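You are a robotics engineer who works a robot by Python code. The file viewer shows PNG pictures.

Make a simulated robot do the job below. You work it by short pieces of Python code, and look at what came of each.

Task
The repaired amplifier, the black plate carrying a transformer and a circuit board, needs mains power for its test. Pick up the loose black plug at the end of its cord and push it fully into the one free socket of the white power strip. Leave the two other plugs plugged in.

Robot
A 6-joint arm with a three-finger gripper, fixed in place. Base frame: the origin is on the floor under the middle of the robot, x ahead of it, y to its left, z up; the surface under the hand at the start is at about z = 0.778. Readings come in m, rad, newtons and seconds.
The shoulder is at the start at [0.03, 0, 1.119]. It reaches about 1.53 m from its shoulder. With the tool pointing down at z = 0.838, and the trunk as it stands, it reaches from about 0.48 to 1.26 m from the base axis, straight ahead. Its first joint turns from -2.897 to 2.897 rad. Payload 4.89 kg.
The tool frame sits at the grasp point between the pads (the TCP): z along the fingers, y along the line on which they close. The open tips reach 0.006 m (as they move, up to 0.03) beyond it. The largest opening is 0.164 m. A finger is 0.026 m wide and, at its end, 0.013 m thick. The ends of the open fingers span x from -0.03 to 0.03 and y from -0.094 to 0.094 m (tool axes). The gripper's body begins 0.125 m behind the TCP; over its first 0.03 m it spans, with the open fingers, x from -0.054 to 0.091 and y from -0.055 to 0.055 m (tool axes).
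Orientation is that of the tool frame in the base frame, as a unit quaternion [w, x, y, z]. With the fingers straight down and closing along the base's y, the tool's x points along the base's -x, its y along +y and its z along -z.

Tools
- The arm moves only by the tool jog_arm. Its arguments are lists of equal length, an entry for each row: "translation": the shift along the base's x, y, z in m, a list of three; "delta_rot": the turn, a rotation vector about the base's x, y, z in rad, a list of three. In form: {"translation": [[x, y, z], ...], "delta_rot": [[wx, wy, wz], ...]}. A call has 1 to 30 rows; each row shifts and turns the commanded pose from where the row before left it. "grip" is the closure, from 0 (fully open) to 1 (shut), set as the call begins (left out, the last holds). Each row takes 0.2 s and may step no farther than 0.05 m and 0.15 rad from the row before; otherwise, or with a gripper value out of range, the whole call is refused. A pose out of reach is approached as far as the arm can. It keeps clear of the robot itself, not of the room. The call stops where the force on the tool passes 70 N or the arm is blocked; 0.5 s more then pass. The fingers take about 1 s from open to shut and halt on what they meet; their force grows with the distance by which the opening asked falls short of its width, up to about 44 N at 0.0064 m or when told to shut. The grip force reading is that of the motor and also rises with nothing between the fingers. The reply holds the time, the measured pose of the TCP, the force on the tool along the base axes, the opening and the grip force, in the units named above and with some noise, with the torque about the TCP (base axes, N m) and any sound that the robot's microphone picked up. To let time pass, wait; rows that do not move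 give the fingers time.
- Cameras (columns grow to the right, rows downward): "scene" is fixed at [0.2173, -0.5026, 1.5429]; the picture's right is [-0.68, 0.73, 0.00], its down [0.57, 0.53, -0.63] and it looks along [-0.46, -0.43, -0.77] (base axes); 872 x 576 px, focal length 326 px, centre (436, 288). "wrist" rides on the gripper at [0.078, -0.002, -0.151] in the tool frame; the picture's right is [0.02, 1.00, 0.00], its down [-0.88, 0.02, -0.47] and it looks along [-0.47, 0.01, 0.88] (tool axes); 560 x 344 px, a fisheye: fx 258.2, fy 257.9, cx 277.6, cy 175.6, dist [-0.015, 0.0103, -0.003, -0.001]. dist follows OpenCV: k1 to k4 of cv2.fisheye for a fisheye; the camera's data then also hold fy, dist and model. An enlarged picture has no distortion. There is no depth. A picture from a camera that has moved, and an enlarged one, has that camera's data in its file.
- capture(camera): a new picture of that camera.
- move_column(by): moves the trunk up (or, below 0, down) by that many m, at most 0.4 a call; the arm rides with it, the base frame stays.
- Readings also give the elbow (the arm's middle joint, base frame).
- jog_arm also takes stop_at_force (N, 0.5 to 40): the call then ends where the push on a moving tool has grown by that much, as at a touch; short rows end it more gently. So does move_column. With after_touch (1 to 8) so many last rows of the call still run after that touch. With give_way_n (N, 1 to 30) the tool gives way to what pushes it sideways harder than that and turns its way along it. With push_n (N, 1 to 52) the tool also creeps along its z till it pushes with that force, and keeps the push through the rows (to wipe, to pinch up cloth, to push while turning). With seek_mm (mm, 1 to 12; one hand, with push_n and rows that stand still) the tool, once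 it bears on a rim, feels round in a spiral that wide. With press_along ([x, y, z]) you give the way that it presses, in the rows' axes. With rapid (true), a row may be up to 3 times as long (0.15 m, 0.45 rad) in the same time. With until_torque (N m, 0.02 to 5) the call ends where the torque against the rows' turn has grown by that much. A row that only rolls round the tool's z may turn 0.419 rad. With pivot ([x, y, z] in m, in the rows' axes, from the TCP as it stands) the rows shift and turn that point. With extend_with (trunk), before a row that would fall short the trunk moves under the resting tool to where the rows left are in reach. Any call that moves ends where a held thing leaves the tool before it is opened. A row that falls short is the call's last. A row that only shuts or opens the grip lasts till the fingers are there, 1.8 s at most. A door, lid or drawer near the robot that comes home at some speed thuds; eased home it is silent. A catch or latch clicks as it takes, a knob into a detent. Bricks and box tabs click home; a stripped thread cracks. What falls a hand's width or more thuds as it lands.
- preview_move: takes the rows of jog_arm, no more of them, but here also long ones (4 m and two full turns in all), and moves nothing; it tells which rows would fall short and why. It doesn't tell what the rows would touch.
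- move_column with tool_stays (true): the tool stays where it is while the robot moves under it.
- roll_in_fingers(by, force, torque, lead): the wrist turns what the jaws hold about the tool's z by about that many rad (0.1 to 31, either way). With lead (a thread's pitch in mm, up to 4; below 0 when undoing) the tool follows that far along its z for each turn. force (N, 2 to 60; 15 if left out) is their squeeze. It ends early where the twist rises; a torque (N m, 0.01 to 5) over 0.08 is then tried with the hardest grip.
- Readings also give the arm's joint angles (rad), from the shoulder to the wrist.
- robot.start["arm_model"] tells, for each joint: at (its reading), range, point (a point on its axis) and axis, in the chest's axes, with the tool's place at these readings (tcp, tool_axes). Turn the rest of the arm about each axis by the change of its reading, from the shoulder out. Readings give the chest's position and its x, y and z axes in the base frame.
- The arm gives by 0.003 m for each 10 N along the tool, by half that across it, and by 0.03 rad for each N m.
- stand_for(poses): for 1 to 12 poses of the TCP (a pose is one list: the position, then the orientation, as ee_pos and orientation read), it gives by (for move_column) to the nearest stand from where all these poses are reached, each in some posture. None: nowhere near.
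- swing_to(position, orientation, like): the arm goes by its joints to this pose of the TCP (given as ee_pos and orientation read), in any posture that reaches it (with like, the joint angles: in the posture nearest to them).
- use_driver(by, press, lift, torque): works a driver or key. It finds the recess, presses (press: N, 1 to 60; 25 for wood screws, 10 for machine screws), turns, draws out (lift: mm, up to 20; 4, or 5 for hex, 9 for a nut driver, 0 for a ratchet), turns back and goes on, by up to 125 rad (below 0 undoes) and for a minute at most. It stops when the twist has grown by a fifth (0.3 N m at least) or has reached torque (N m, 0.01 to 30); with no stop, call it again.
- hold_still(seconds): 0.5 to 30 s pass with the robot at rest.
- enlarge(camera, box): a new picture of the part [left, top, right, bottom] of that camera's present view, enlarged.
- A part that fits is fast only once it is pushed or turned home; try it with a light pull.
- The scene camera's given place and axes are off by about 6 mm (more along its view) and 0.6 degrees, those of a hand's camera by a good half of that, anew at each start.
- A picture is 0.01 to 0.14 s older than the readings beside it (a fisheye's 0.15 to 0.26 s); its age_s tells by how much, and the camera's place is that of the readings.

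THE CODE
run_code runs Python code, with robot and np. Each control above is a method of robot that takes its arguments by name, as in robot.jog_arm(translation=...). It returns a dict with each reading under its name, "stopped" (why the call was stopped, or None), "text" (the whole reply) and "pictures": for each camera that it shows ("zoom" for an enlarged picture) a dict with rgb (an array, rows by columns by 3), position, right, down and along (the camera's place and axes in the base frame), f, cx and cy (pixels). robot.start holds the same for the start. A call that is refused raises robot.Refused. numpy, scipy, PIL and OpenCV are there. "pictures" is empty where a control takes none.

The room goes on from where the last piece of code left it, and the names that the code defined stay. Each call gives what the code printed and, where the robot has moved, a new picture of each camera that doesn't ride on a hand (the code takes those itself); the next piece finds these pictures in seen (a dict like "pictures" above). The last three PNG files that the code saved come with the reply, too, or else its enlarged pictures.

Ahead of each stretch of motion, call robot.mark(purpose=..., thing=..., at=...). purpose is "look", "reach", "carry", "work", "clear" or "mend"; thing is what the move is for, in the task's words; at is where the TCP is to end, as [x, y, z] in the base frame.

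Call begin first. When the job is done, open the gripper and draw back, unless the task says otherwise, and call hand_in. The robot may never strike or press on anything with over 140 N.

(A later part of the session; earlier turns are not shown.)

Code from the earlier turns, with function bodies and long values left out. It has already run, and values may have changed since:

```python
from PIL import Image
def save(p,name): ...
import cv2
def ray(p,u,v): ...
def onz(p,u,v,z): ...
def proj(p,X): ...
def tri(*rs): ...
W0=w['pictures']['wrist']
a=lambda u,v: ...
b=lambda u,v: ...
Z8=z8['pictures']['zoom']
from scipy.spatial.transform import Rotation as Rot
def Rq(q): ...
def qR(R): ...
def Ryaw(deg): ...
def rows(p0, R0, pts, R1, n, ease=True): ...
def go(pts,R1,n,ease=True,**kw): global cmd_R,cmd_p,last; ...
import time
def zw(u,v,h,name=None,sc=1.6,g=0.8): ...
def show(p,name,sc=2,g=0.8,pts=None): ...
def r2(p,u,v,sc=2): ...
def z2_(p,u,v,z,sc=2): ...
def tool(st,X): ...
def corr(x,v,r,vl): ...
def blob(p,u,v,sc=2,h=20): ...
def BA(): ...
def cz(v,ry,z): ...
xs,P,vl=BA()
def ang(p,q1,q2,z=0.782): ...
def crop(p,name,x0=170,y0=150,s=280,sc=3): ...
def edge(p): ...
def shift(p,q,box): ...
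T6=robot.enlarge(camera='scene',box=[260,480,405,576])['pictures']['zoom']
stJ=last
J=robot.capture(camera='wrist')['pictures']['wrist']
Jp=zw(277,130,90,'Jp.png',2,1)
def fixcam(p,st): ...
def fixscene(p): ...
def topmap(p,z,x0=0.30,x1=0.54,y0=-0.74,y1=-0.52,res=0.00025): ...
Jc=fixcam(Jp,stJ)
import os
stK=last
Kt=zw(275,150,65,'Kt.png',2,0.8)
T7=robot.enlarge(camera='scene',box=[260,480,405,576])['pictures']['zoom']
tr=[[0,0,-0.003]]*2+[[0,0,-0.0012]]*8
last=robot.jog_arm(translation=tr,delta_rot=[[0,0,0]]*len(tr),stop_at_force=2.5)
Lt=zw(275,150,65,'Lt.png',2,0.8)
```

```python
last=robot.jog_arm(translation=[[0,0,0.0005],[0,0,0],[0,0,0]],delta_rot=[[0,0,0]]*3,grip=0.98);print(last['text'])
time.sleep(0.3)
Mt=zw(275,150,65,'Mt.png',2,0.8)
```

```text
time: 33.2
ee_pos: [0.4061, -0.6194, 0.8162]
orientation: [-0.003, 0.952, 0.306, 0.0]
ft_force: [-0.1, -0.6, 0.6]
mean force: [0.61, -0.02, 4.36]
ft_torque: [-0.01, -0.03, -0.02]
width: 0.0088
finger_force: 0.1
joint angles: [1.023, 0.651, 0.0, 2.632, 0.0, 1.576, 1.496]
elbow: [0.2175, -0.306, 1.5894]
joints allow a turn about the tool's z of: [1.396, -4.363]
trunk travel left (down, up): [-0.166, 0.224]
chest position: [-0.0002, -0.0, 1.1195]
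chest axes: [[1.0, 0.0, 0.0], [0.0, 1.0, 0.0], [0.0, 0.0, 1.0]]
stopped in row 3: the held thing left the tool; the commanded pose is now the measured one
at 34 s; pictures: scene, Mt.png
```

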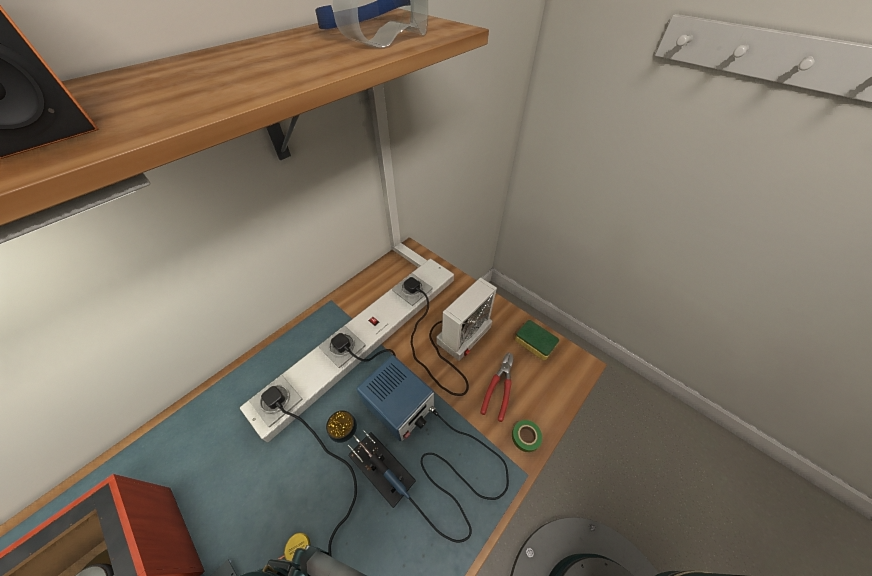

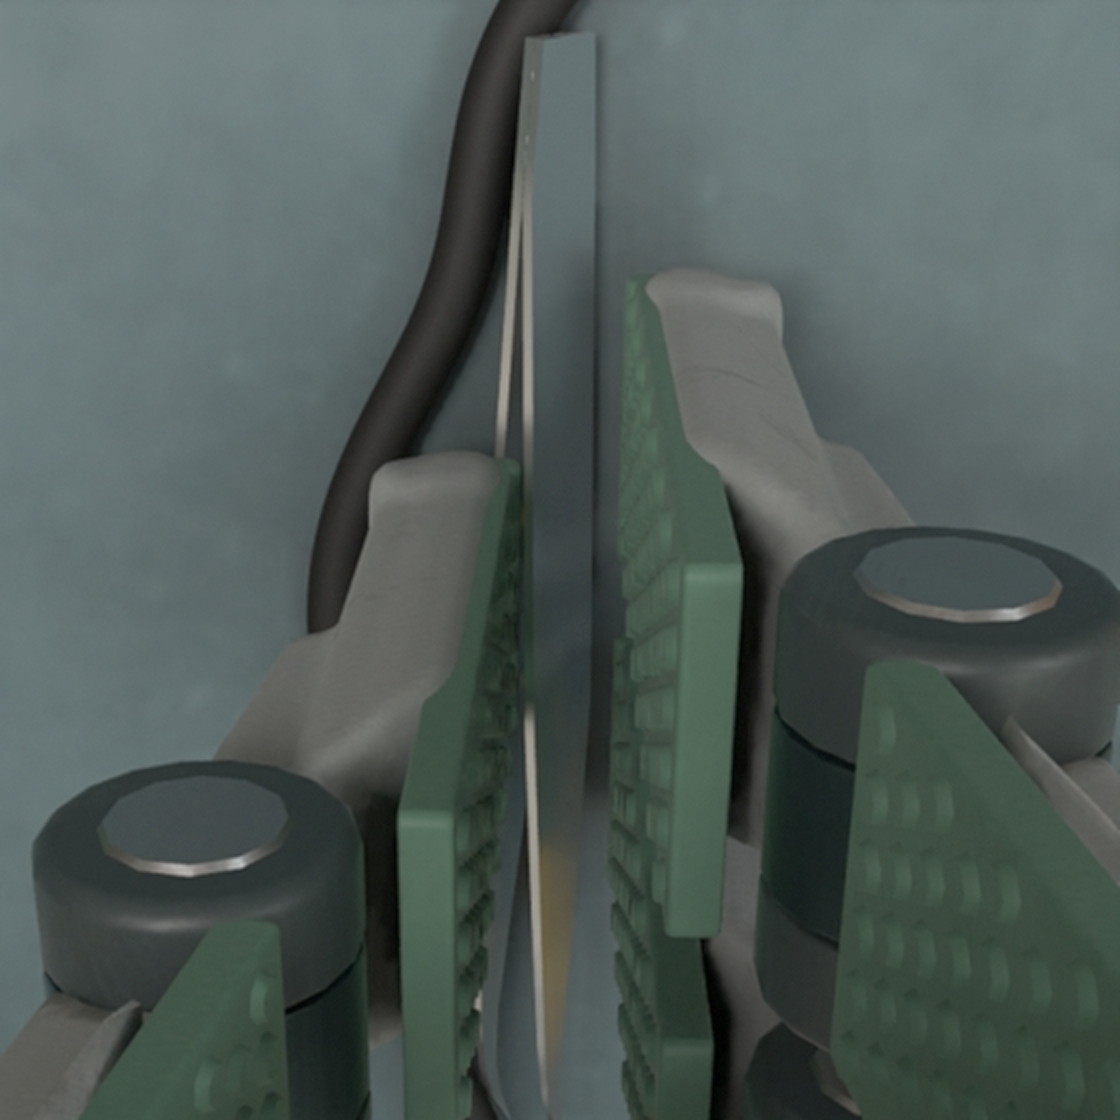

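```python
stM=last
M1=zw(275,115,44,'M1.png',2,0.8)
M2=zw(275,190,44,'M2.png',2,0.7)
T7=robot.enlarge(camera='scene',box=[260,480,405,576])['pictures']['zoom'];crop(T7,'t7.png',280,376,160,5)
print(Mt['position']-Lt['position'],M1['position']-Lt['position'])
for nm,(p,q) in dict(KL=(Kt,Lt),LM=(Lt,Mt)).items():
    print(nm,[np.round(shift(p,q,bx)[0],2) for bx in [(0,0,200,150),(0,150,150,330),(420,0,560,200)]])
print(Lt['f'],Lt['cx'],Lt['cy'])
```

```text
[0.0001 0.0002 0.0011] [0.0001 0.0002 0.0011]
KL [array([0.22, 0.88]), array([-1.62, 11.58]), array([-0.05,  0.22])]
LM [array([ 0.28, -0.13]), array([0.84, 0.63]), array([-0.06, -0.44])]
1038.6 291.5 393.6
at 34 s; pictures: M1.png, M2.png, t7.png
```

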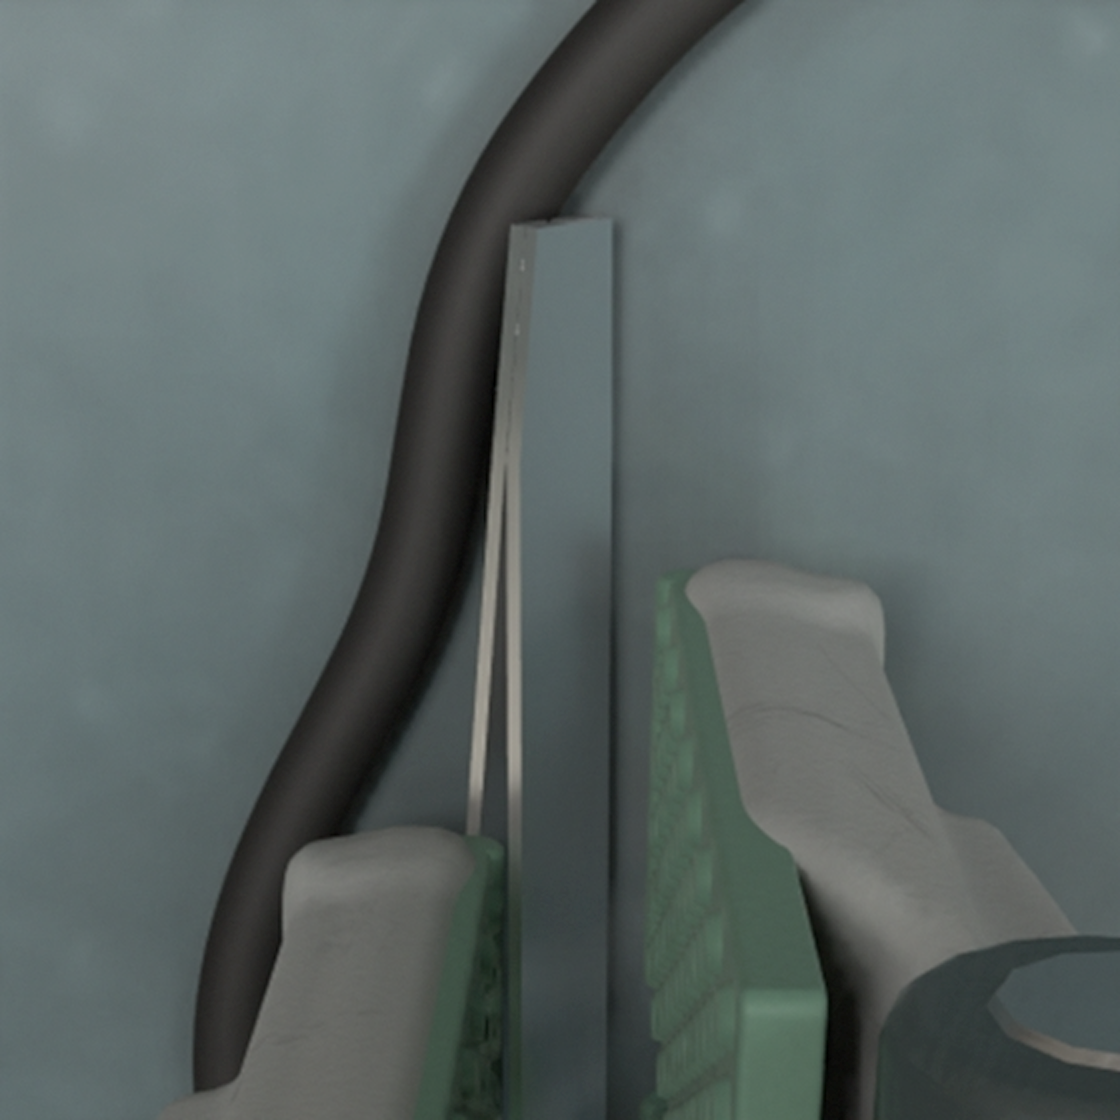

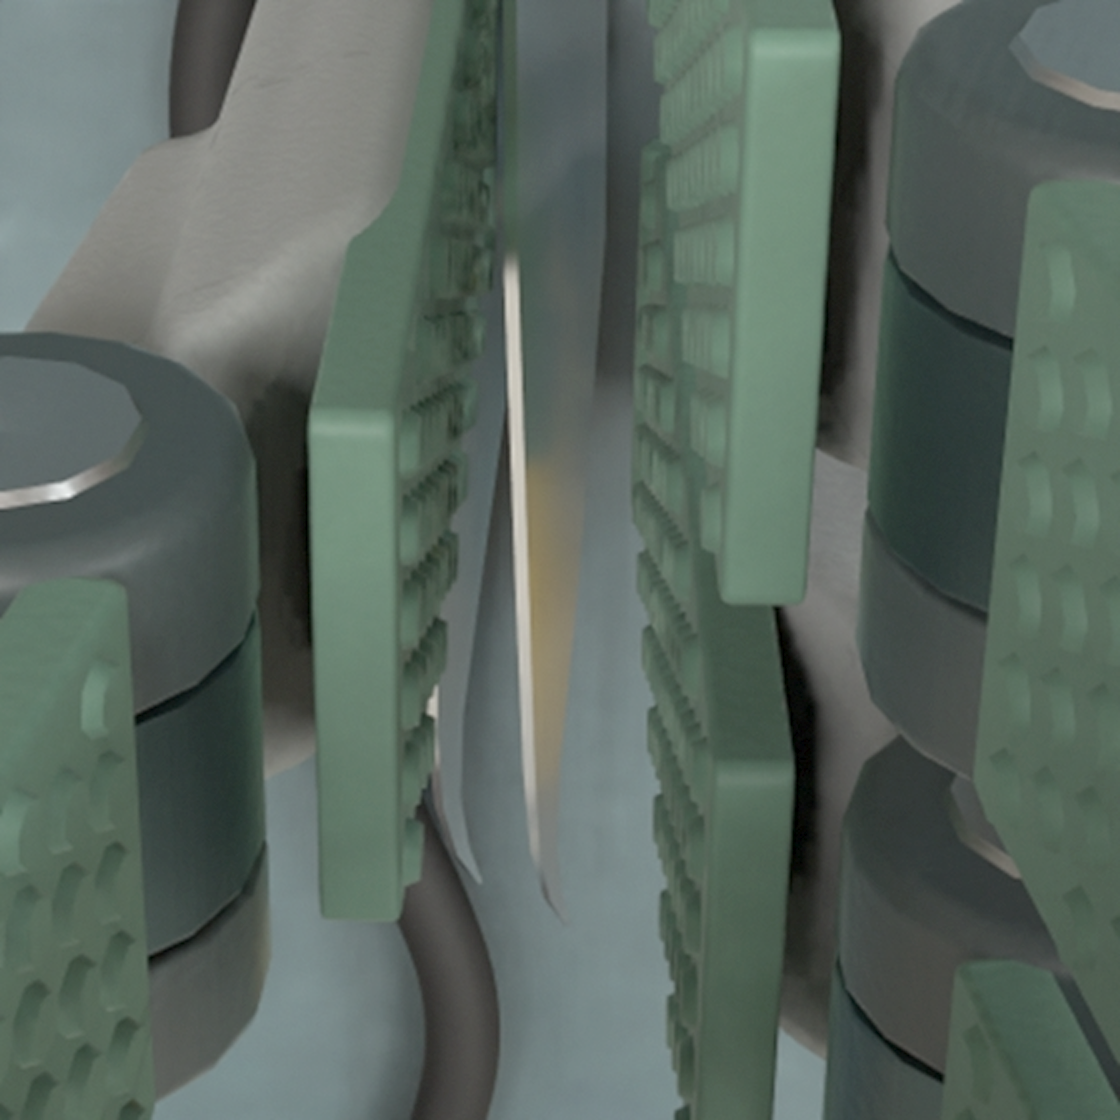

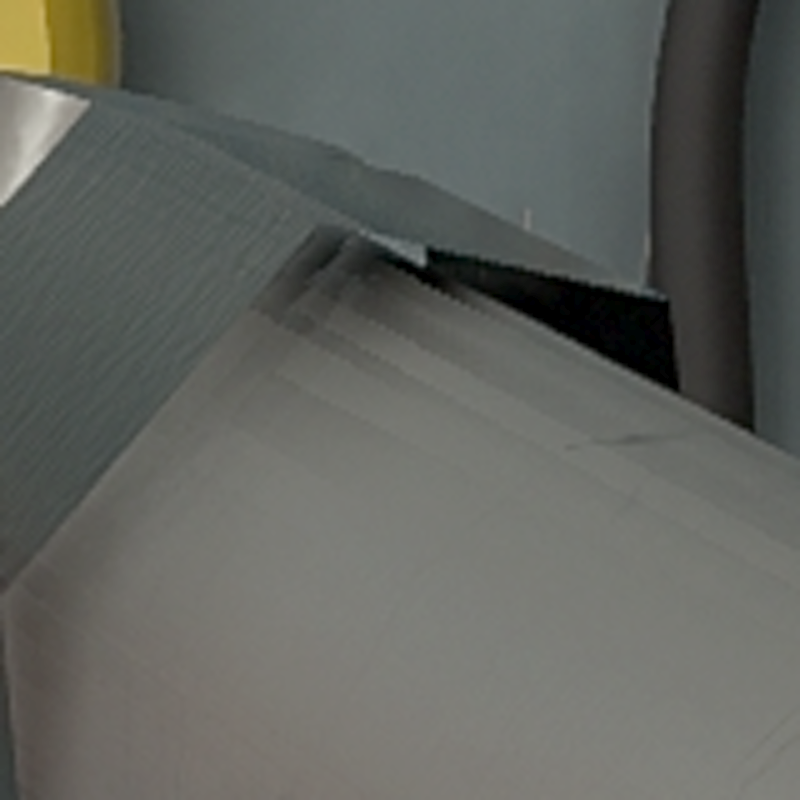

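```python
tx=Ryaw(-54).apply([1,0,0]);ty=Ryaw(-54).apply([0,1,0])
tr=[(0.001*ty).tolist()]*2+[[0,0,0]]
last=robot.jog_arm(translation=tr,delta_rot=[[0,0,0]]*3);print(last['text'])
time.sleep(0.4)
Nt=zw(275,150,65,'Nt.png',2,0.8);print(Nt['position']-Lt['position'])
```

```text
time: 34.6
ee_pos: [0.4089, -0.6204, 0.8156]
orientation: [-0.003, 0.952, 0.306, 0.0]
ft_force: [0.3, 0.1, 0.6]
ft_torque: [0.02, 0.01, 0.0]
width: 0.0038
finger_force: 0.0
joint angles: [1.023, 0.653, 0.0, 2.63, 0.002, 1.576, 1.496]
elbow: [0.2204, -0.3078, 1.5922]
joints allow a turn about the tool's z of: [1.396, -4.363]
trunk travel left (down, up): [-0.166, 0.224]
chest position: [-0.0002, -0.0, 1.1195]
chest axes: [[1.0, 0.0, 0.0], [0.0, 1.0, 0.0], [0.0, 0.0, 1.0]]
[ 0.0018 -0.0015  0.0013]
at 35 s; pictures: scene, Nt.png
```

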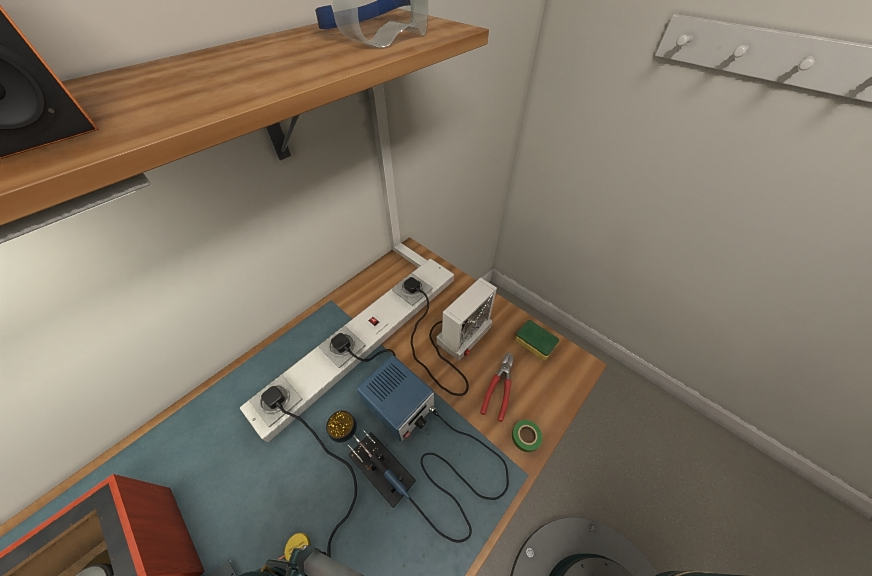

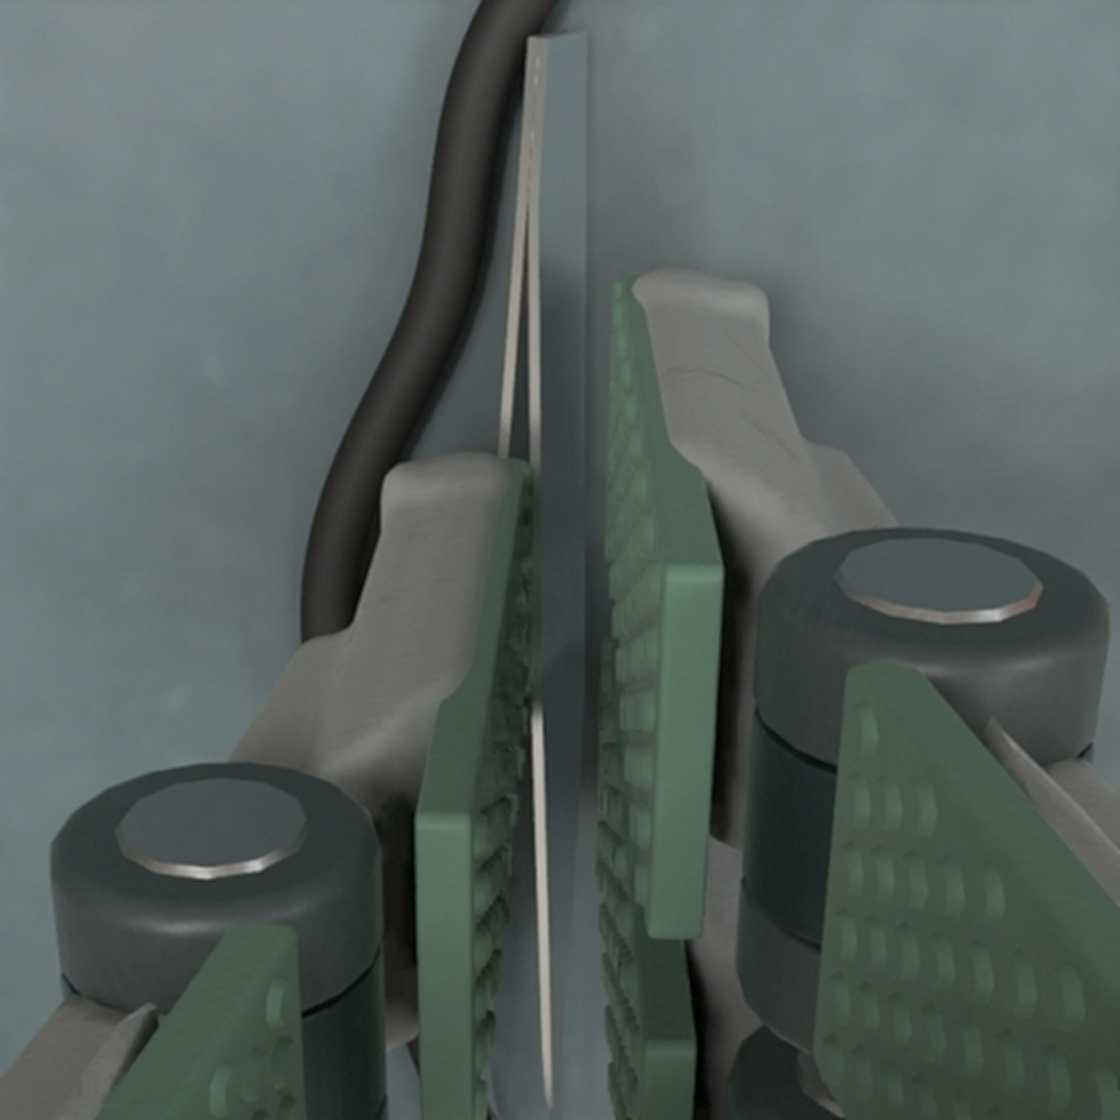

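```python
last=robot.hold_still(seconds=0.5);print(last['text'])
Nt=zw(275,150,65,'Nt.png',2,0.8);print(Nt['position']-Lt['position'])
```

```text
time: 35.2
ee_pos: [0.4089, -0.6204, 0.8156]
orientation: [-0.003, 0.952, 0.306, 0.0]
ft_force: [1.3, 0.1, 0.7]
mean force: [0.32, -0.03, 0.54]
ft_torque: [-0.01, -0.02, -0.01]
width: 0.0038
finger_force: 0.1
joint angles: [1.023, 0.653, 0.0, 2.63, 0.002, 1.576, 1.496]
elbow: [0.2204, -0.3078, 1.5922]
trunk travel left (down, up): [-0.166, 0.224]
chest position: [-0.0002, -0.0, 1.1195]
chest axes: [[1.0, 0.0, 0.0], [0.0, 1.0, 0.0], [0.0, 0.0, 1.0]]
[ 0.0018 -0.0015  0.0014]
at 35 s; pictures: scene, Nt.png
```

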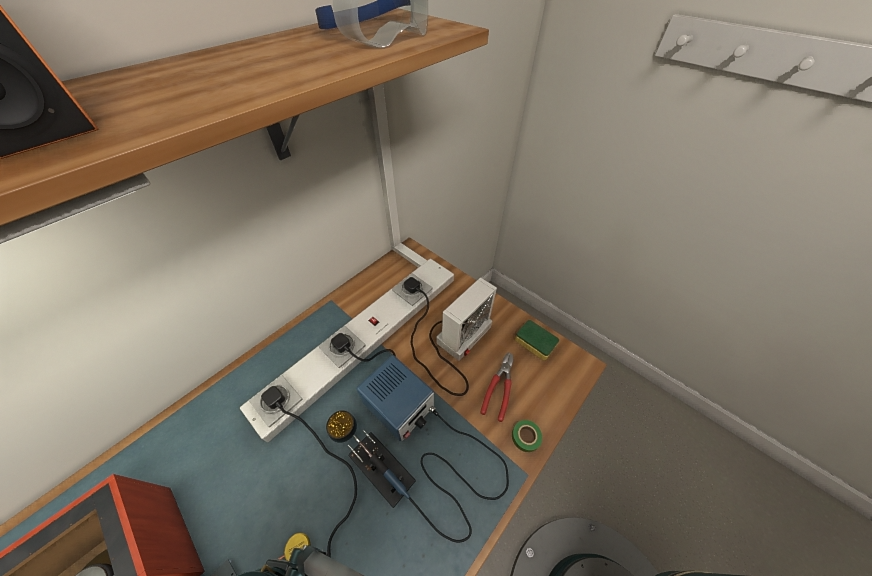

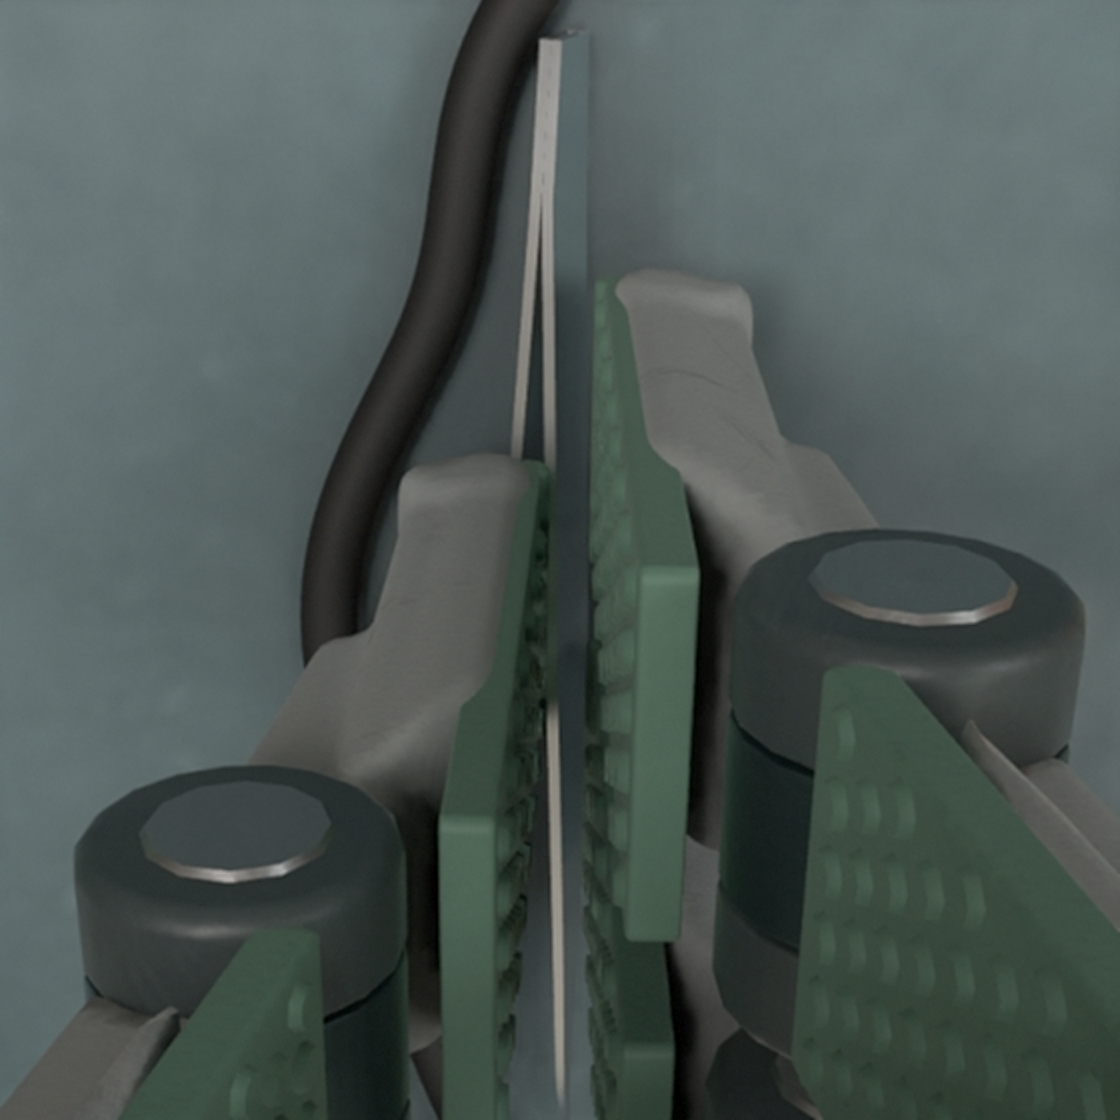

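```python
tr=[(0.00135*ty).tolist()]*2+[[0,0,0]]*2
last=robot.jog_arm(translation=tr,delta_rot=[[0,0,0]]*4);print(last['text'])
Ot=zw(275,150,65,'Ot.png',2,0.8);print(Ot['position']-Lt['position'])
```

```text
time: 36.1
ee_pos: [0.4104, -0.6222, 0.8164]
orientation: [-0.004, 0.952, 0.307, -0.001]
ft_force: [-1.1, 0.5, 1.1]
mean force: [0.22, 0.02, 1.1]
ft_torque: [-0.01, 0.02, 0.01]
width: 0.0038
finger_force: 0.0
joint angles: [1.023, 0.656, 0.0, 2.627, 0.0, 1.578, 1.496]
elbow: [0.2175, -0.3079, 1.5891]
joints allow a turn about the tool's z of: [1.396, -4.363]
trunk travel left (down, up): [-0.166, 0.224]
chest position: [-0.0002, -0.0, 1.1195]
chest axes: [[1.0, 0.0, 0.0], [0.0, 1.0, 0.0], [0.0, 0.0, 1.0]]
[ 0.0029 -0.0049  0.0017]
at 36 s; pictures: scene, Ot.png
```

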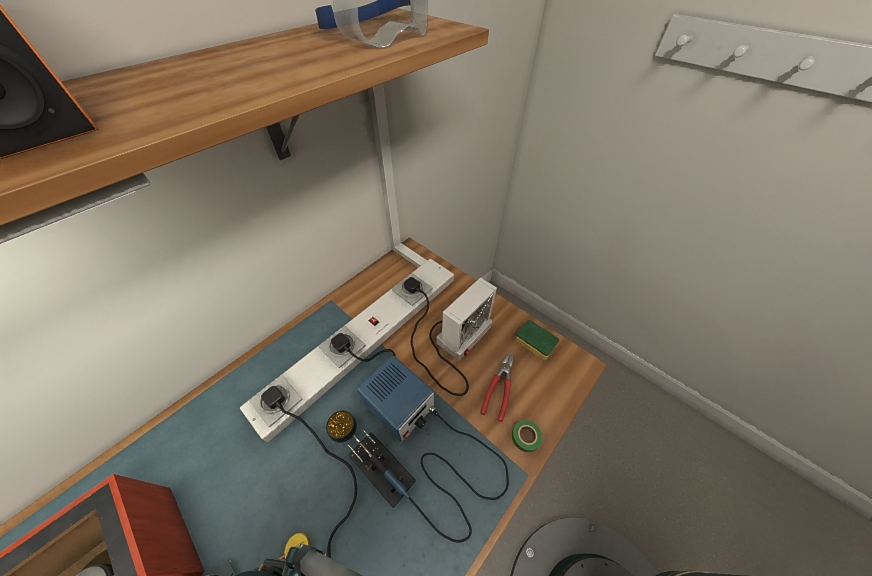

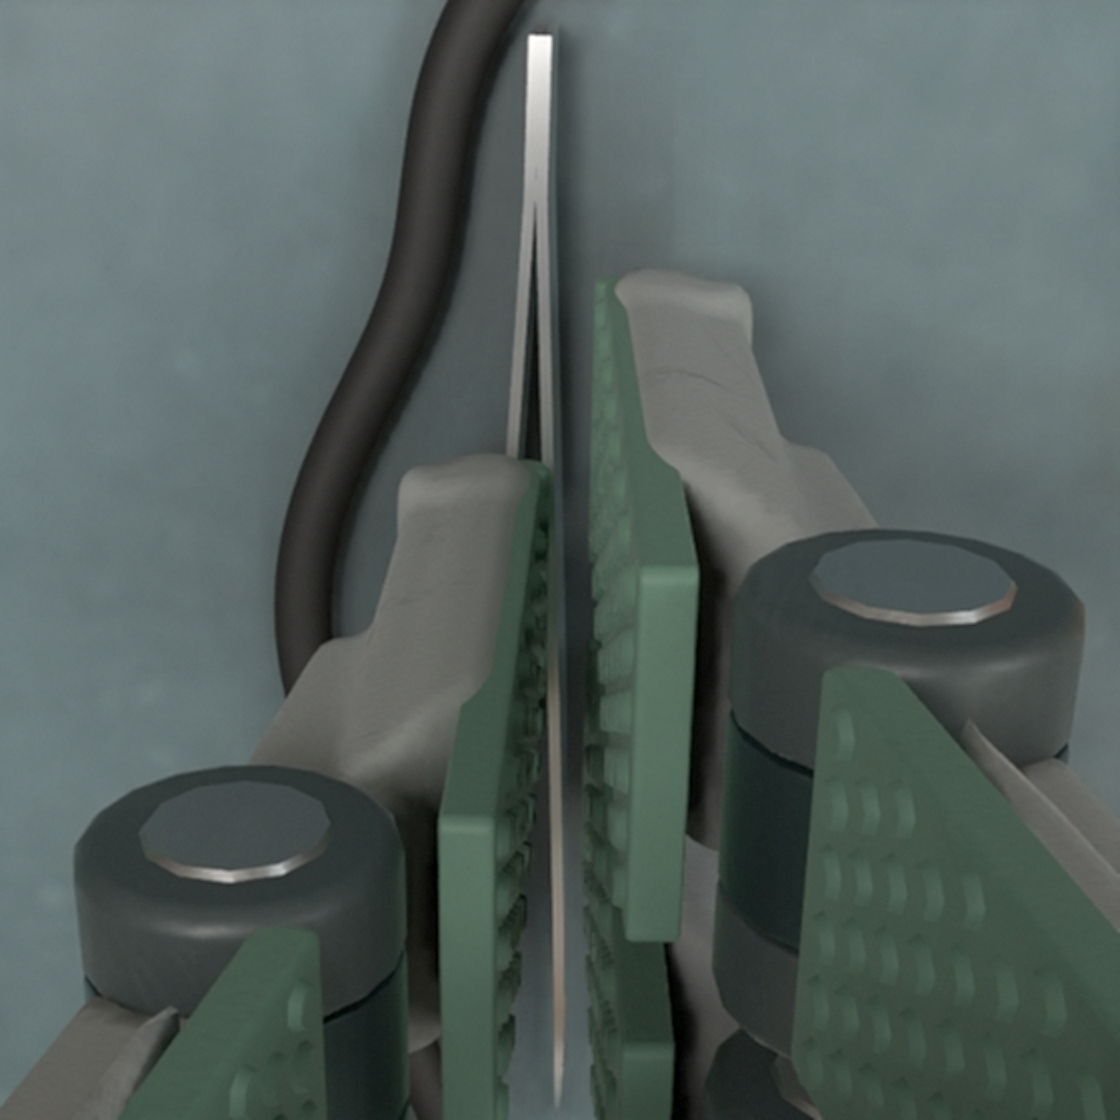

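```python
last=robot.jog_arm(translation=[[0,0,0.003]],delta_rot=[[0,0,0]]);print(last['ee_pos'],last['ft_force'])
d=-0.003*ty-0.004*tx
last=robot.jog_arm(translation=[(d/2).tolist()]*2+[[0,0,0]]*3,delta_rot=[[0,0,0]]*5,grip=0.93);print(last['text'])
Pt=zw(275,150,65,'Pt.png',2,0.8);print(Pt['position']-Lt['position'])
```

```text
[0.4107, -0.6222, 0.8176] [0.6, 0.6, -0.2]
time: 37.9
ee_pos: [0.406, -0.621, 0.818]
orientation: [-0.003, 0.952, 0.306, 0.0]
ft_force: [-0.3, 0.0, -0.7]
mean force: [0.1, 0.0, -0.11]
ft_torque: [0.02, 0.01, 0.01]
width: 0.0118
finger_force: 0.1
joint angles: [1.028, 0.649, 0.0, 2.625, 0.0, 1.576, 1.491]
elbow: [0.2148, -0.3073, 1.5909]
joints allow a turn about the tool's z of: [1.396, -4.363]
trunk travel left (down, up): [-0.166, 0.224]
chest position: [-0.0002, -0.0, 1.1195]
chest axes: [[1.0, 0.0, 0.0], [0.0, 1.0, 0.0], [0.0, 0.0, 1.0]]
[-0.0029 -0.0049  0.0055]
at 38 s; pictures: scene, Pt.png
```

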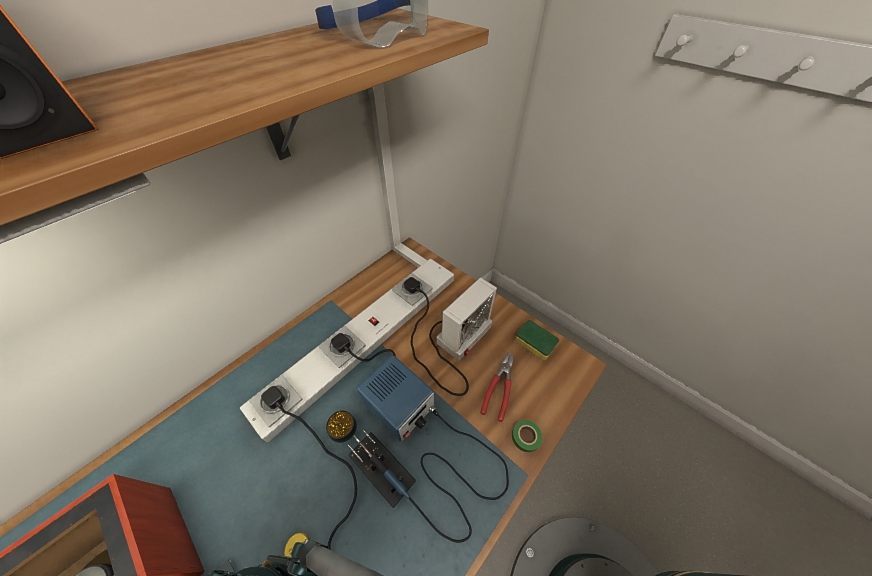

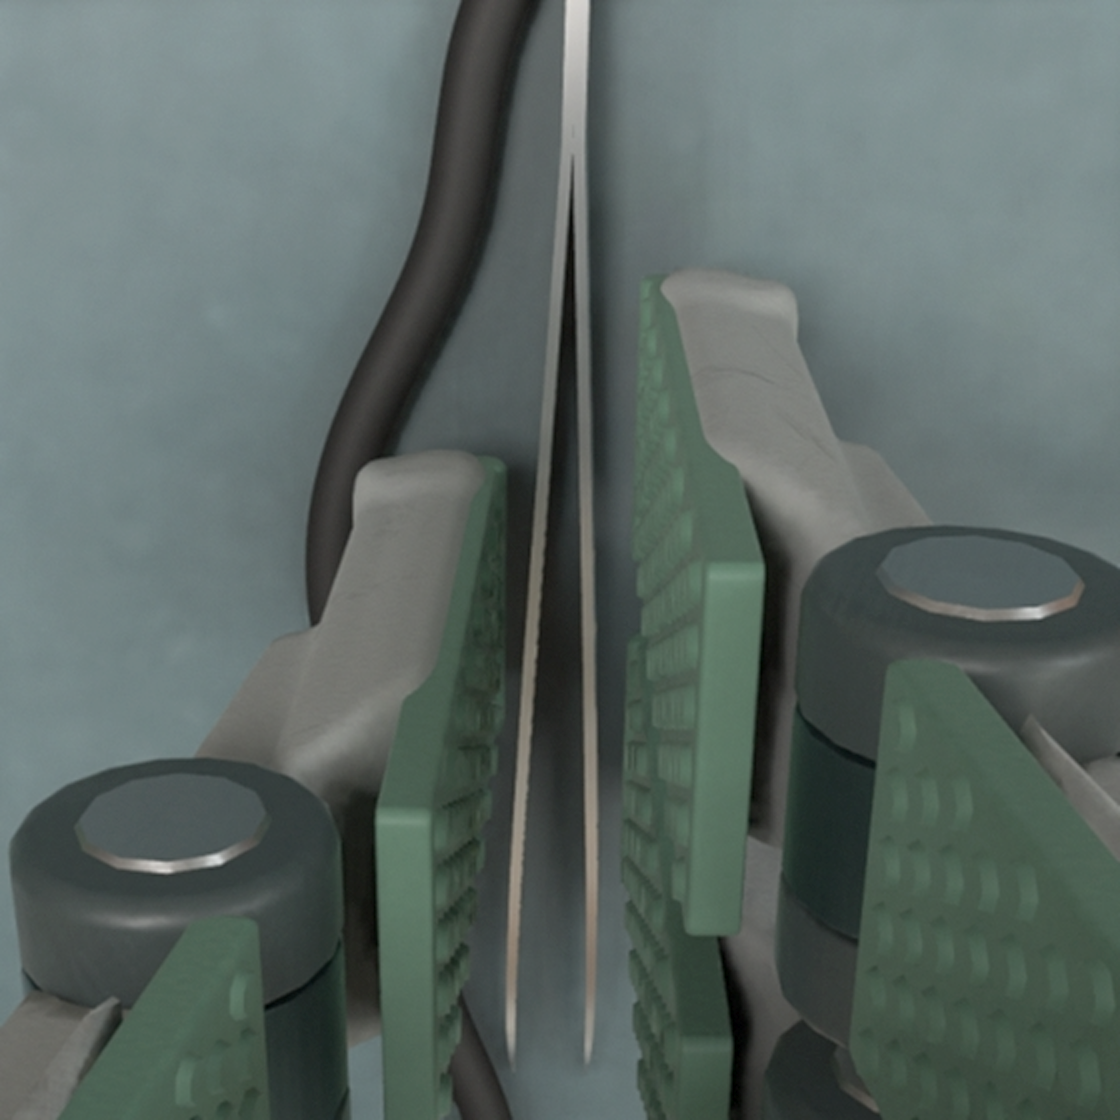

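```python
robot.mark(purpose='mend',thing='tweezers turned by the cord',at=[0.406,-0.622,0.810])
tr=[(0.0003*ty+[0,0,-0.0015]).tolist()]+[[0,0,-0.0012]]*7
last=robot.jog_arm(translation=tr,delta_rot=[[0,0,0]]*len(tr),stop_at_force=4);print(last['text'])
last=robot.hold_still(seconds=0.5);print(last['ee_pos'],last['mean force'])
Qt=zw(275,150,65,'Qt.png',2,0.8);print(Qt['position']-Lt['position'])
```

```text
time: 39.9
ee_pos: [0.4056, -0.6224, 0.8081]
orientation: [-0.003, 0.952, 0.306, 0.0]
ft_force: [-0.4, 0.1, 0.5]
ft_torque: [0.02, 0.02, 0.0]
width: 0.0118
finger_force: 0.0
joint angles: [1.028, 0.665, 0.0, 2.641, 0.002, 1.576, 1.491]
elbow: [0.2186, -0.3133, 1.5874]
joints allow a turn about the tool's z of: [1.396, -4.363]
trunk travel left (down, up): [-0.166, 0.224]
chest position: [-0.0002, -0.0001, 1.1195]
chest axes: [[1.0, 0.0, 0.0], [0.0, 1.0, 0.0001], [0.0, -0.0001, 1.0]]
[0.4056, -0.6223, 0.8082] [-0.27, -0.57, 0.59]
[-0.0007 -0.0033 -0.0054]
at 40 s; pictures: scene, Qt.png
```

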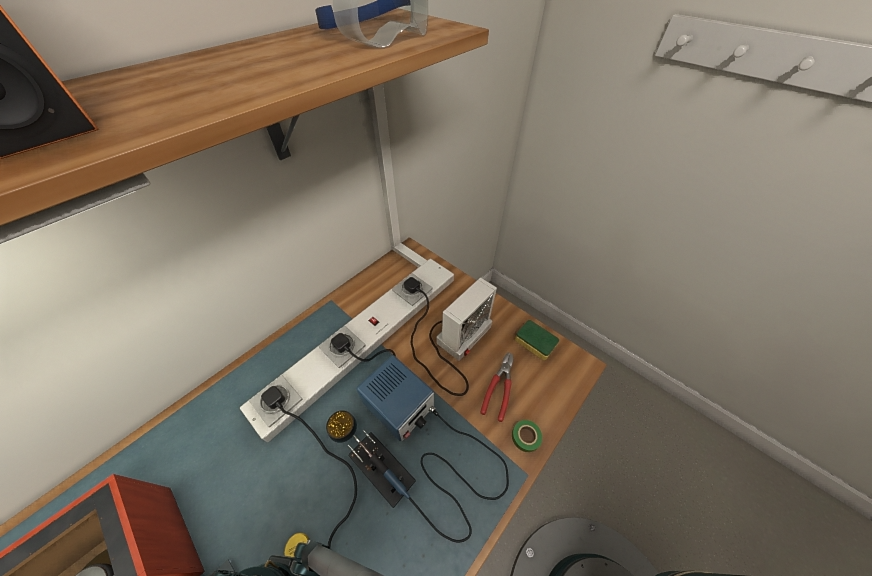

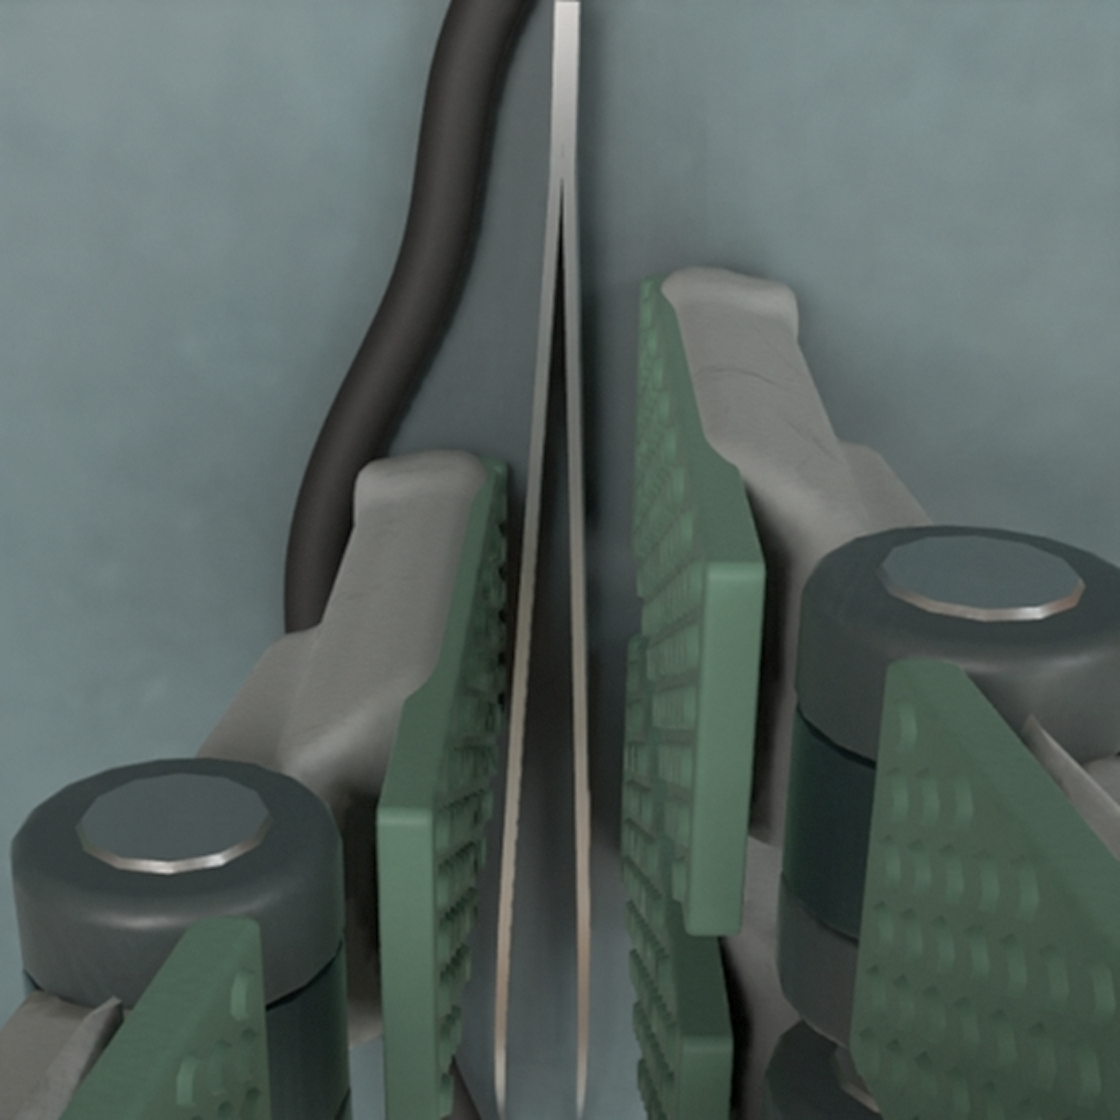

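```python
last=robot.jog_arm(translation=[[0,0,0.0006]]+[[0,0,0]]*4,delta_rot=[[0,0,0]]*5,grip=0.972);print(last['text'])
stR=last
Rt=zw(275,150,75,'Rt.png',2,0.8)
Rc=fixcam(Rt,stR)
```

```text
time: 42.0
ee_pos: [0.4056, -0.6223, 0.8082]
orientation: [-0.003, 0.952, 0.306, 0.0]
ft_force: [-0.5, 0.3, 0.2]
mean force: [0.01, 0.02, -0.14]
ft_torque: [-0.03, -0.01, -0.01]
width: 0.0055
finger_force: 0.6
joint angles: [1.028, 0.665, 0.0, 2.641, 0.002, 1.576, 1.491]
elbow: [0.2186, -0.3133, 1.5874]
joints allow a turn about the tool's z of: [1.396, -4.363]
trunk travel left (down, up): [-0.166, 0.224]
chest position: [-0.0002, -0.0, 1.1195]
chest axes: [[1.0, 0.0, 0.0], [0.0, 1.0, 0.0], [0.0, 0.0, 1.0]]
at 42 s; pictures: scene, Rt.png
```

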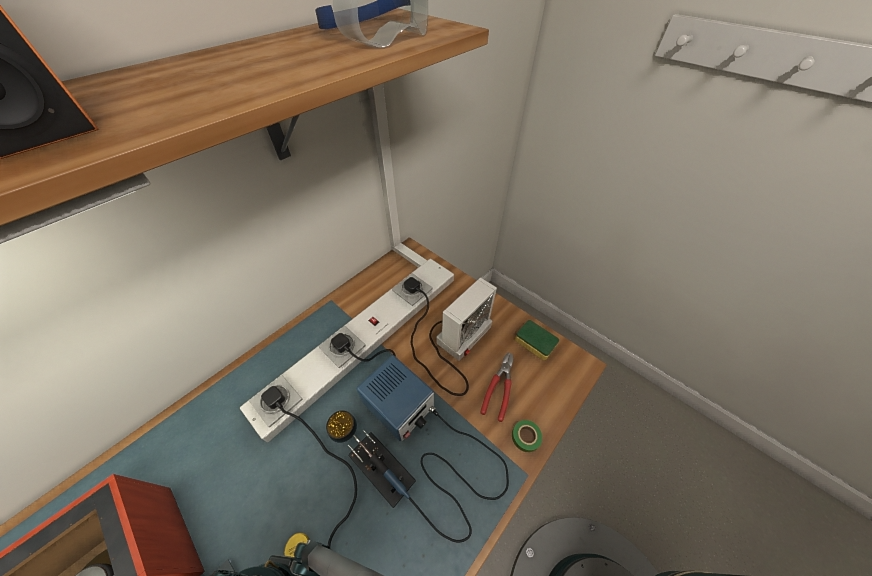

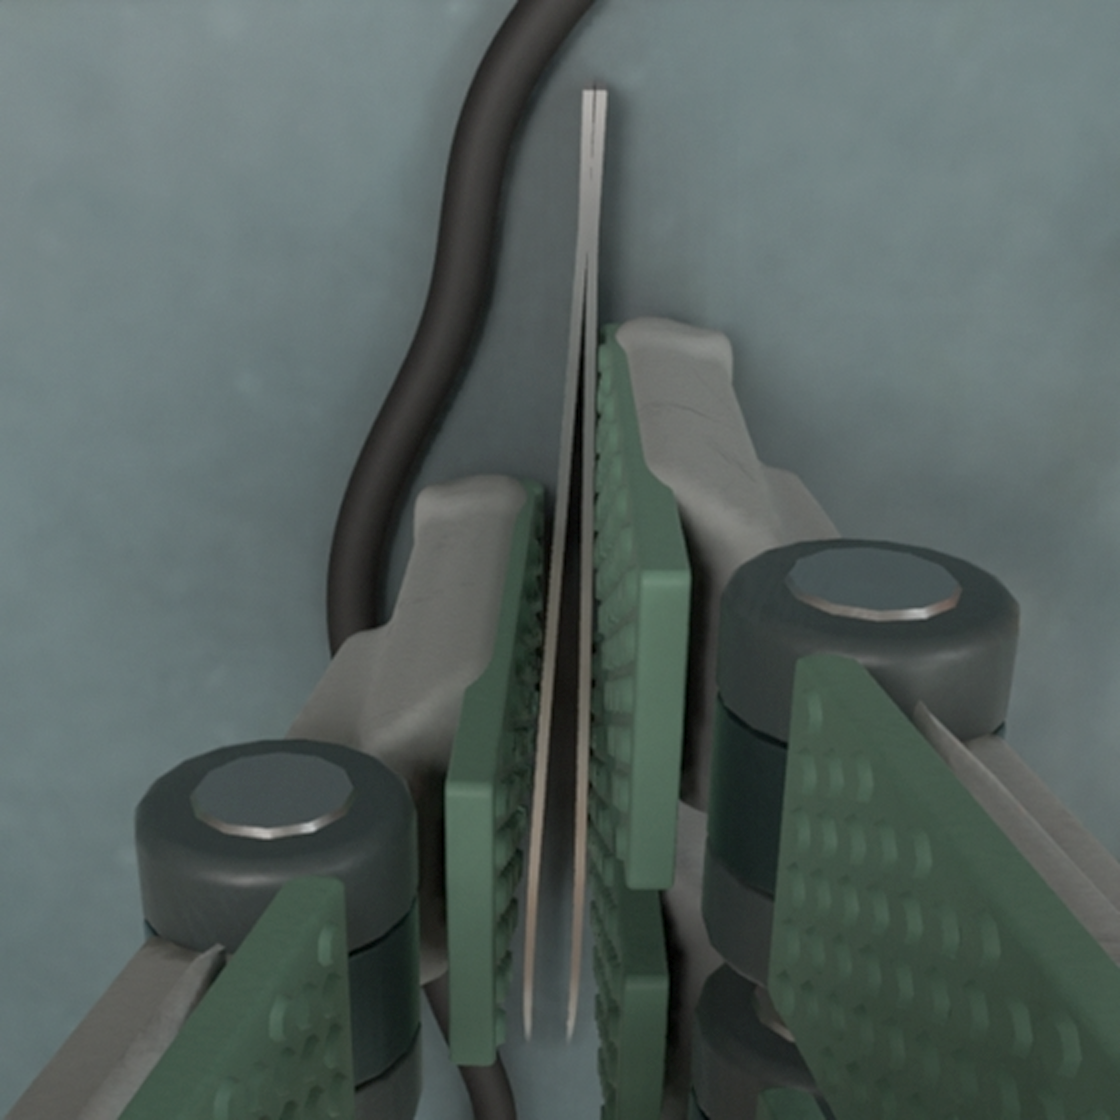

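```python
heel=z2_(Rc,595,91,0.786);tip=z2_(Rc,549,1042,0.7795);tcp=Rt['position']-Rq(stR['orientation']).apply([0.078,-0.002,-0.151])
a0=np.degrees(np.arctan2(*(heel-tip)[1::-1]));print(heel,tip,tcp,a0,np.linalg.norm(heel-tip))
Q=Rot.from_euler('z',9-a0,degrees=True)
tipN=np.array([0.3625,-0.6535,tip[2]])
tcpN=tipN+Q.apply(tcp-tip);print('new tcp',tcpN,'heel',tipN+Q.apply(heel-tip))
d=tcpN-tcp;d[2]=0
assert np.linalg.norm(d)<0.045 and 25<a0<42
cmd_p=np.array([0.4056,-0.6223,0.8088]);cmd_R=Ryaw(-54.3)
robot.mark(purpose='mend',thing='tweezers turned by the cord',at=(cmd_p+d).tolist())
go([cmd_p+0.1*d+[0,0,0.002],cmd_p+0.9*d+[0,0,0.002],cmd_p+d+[0,0,-0.0004]],Q*cmd_R,8)
last=robot.hold_still(seconds=0.5);stS=last;print(last['mean force'])
St=zw(275,150,75,'St.png',2,0.8)
```

```text
[ 0.4512 -0.5925  0.786 ] [ 0.3564 -0.6572  0.7795] [ 0.4071 -0.6226  0.8085] 34.29380107939341 0.11493303500299208
new tcp [ 0.4231 -0.6439  0.8085] heel [ 0.4758 -0.6355  0.786 ]
time: 44.0
ee_pos: [0.4223, -0.6435, 0.8076]
orientation: [-0.004, 0.996, 0.091, 0.0]
ft_force: [-0.3, 0.4, -0.6]
ft_torque: [0.01, -0.01, -0.01]
width: 0.0055
finger_force: 0.8
joint angles: [1.026, 0.689, 0.0, 2.608, 0.003, 1.58, 1.934]
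elbow: [0.2248, -0.3234, 1.5724]
joints allow a turn about the tool's z of: [1.047, -4.887]
trunk travel left (down, up): [-0.166, 0.224]
chest position: [-0.0001, -0.0, 1.1195]
chest axes: [[1.0, 0.0, -0.0001], [0.0, 1.0, 0.0], [0.0001, 0.0, 1.0]]
[-0.19, -0.43, -0.22]
at 45 s; pictures: scene, St.png
```

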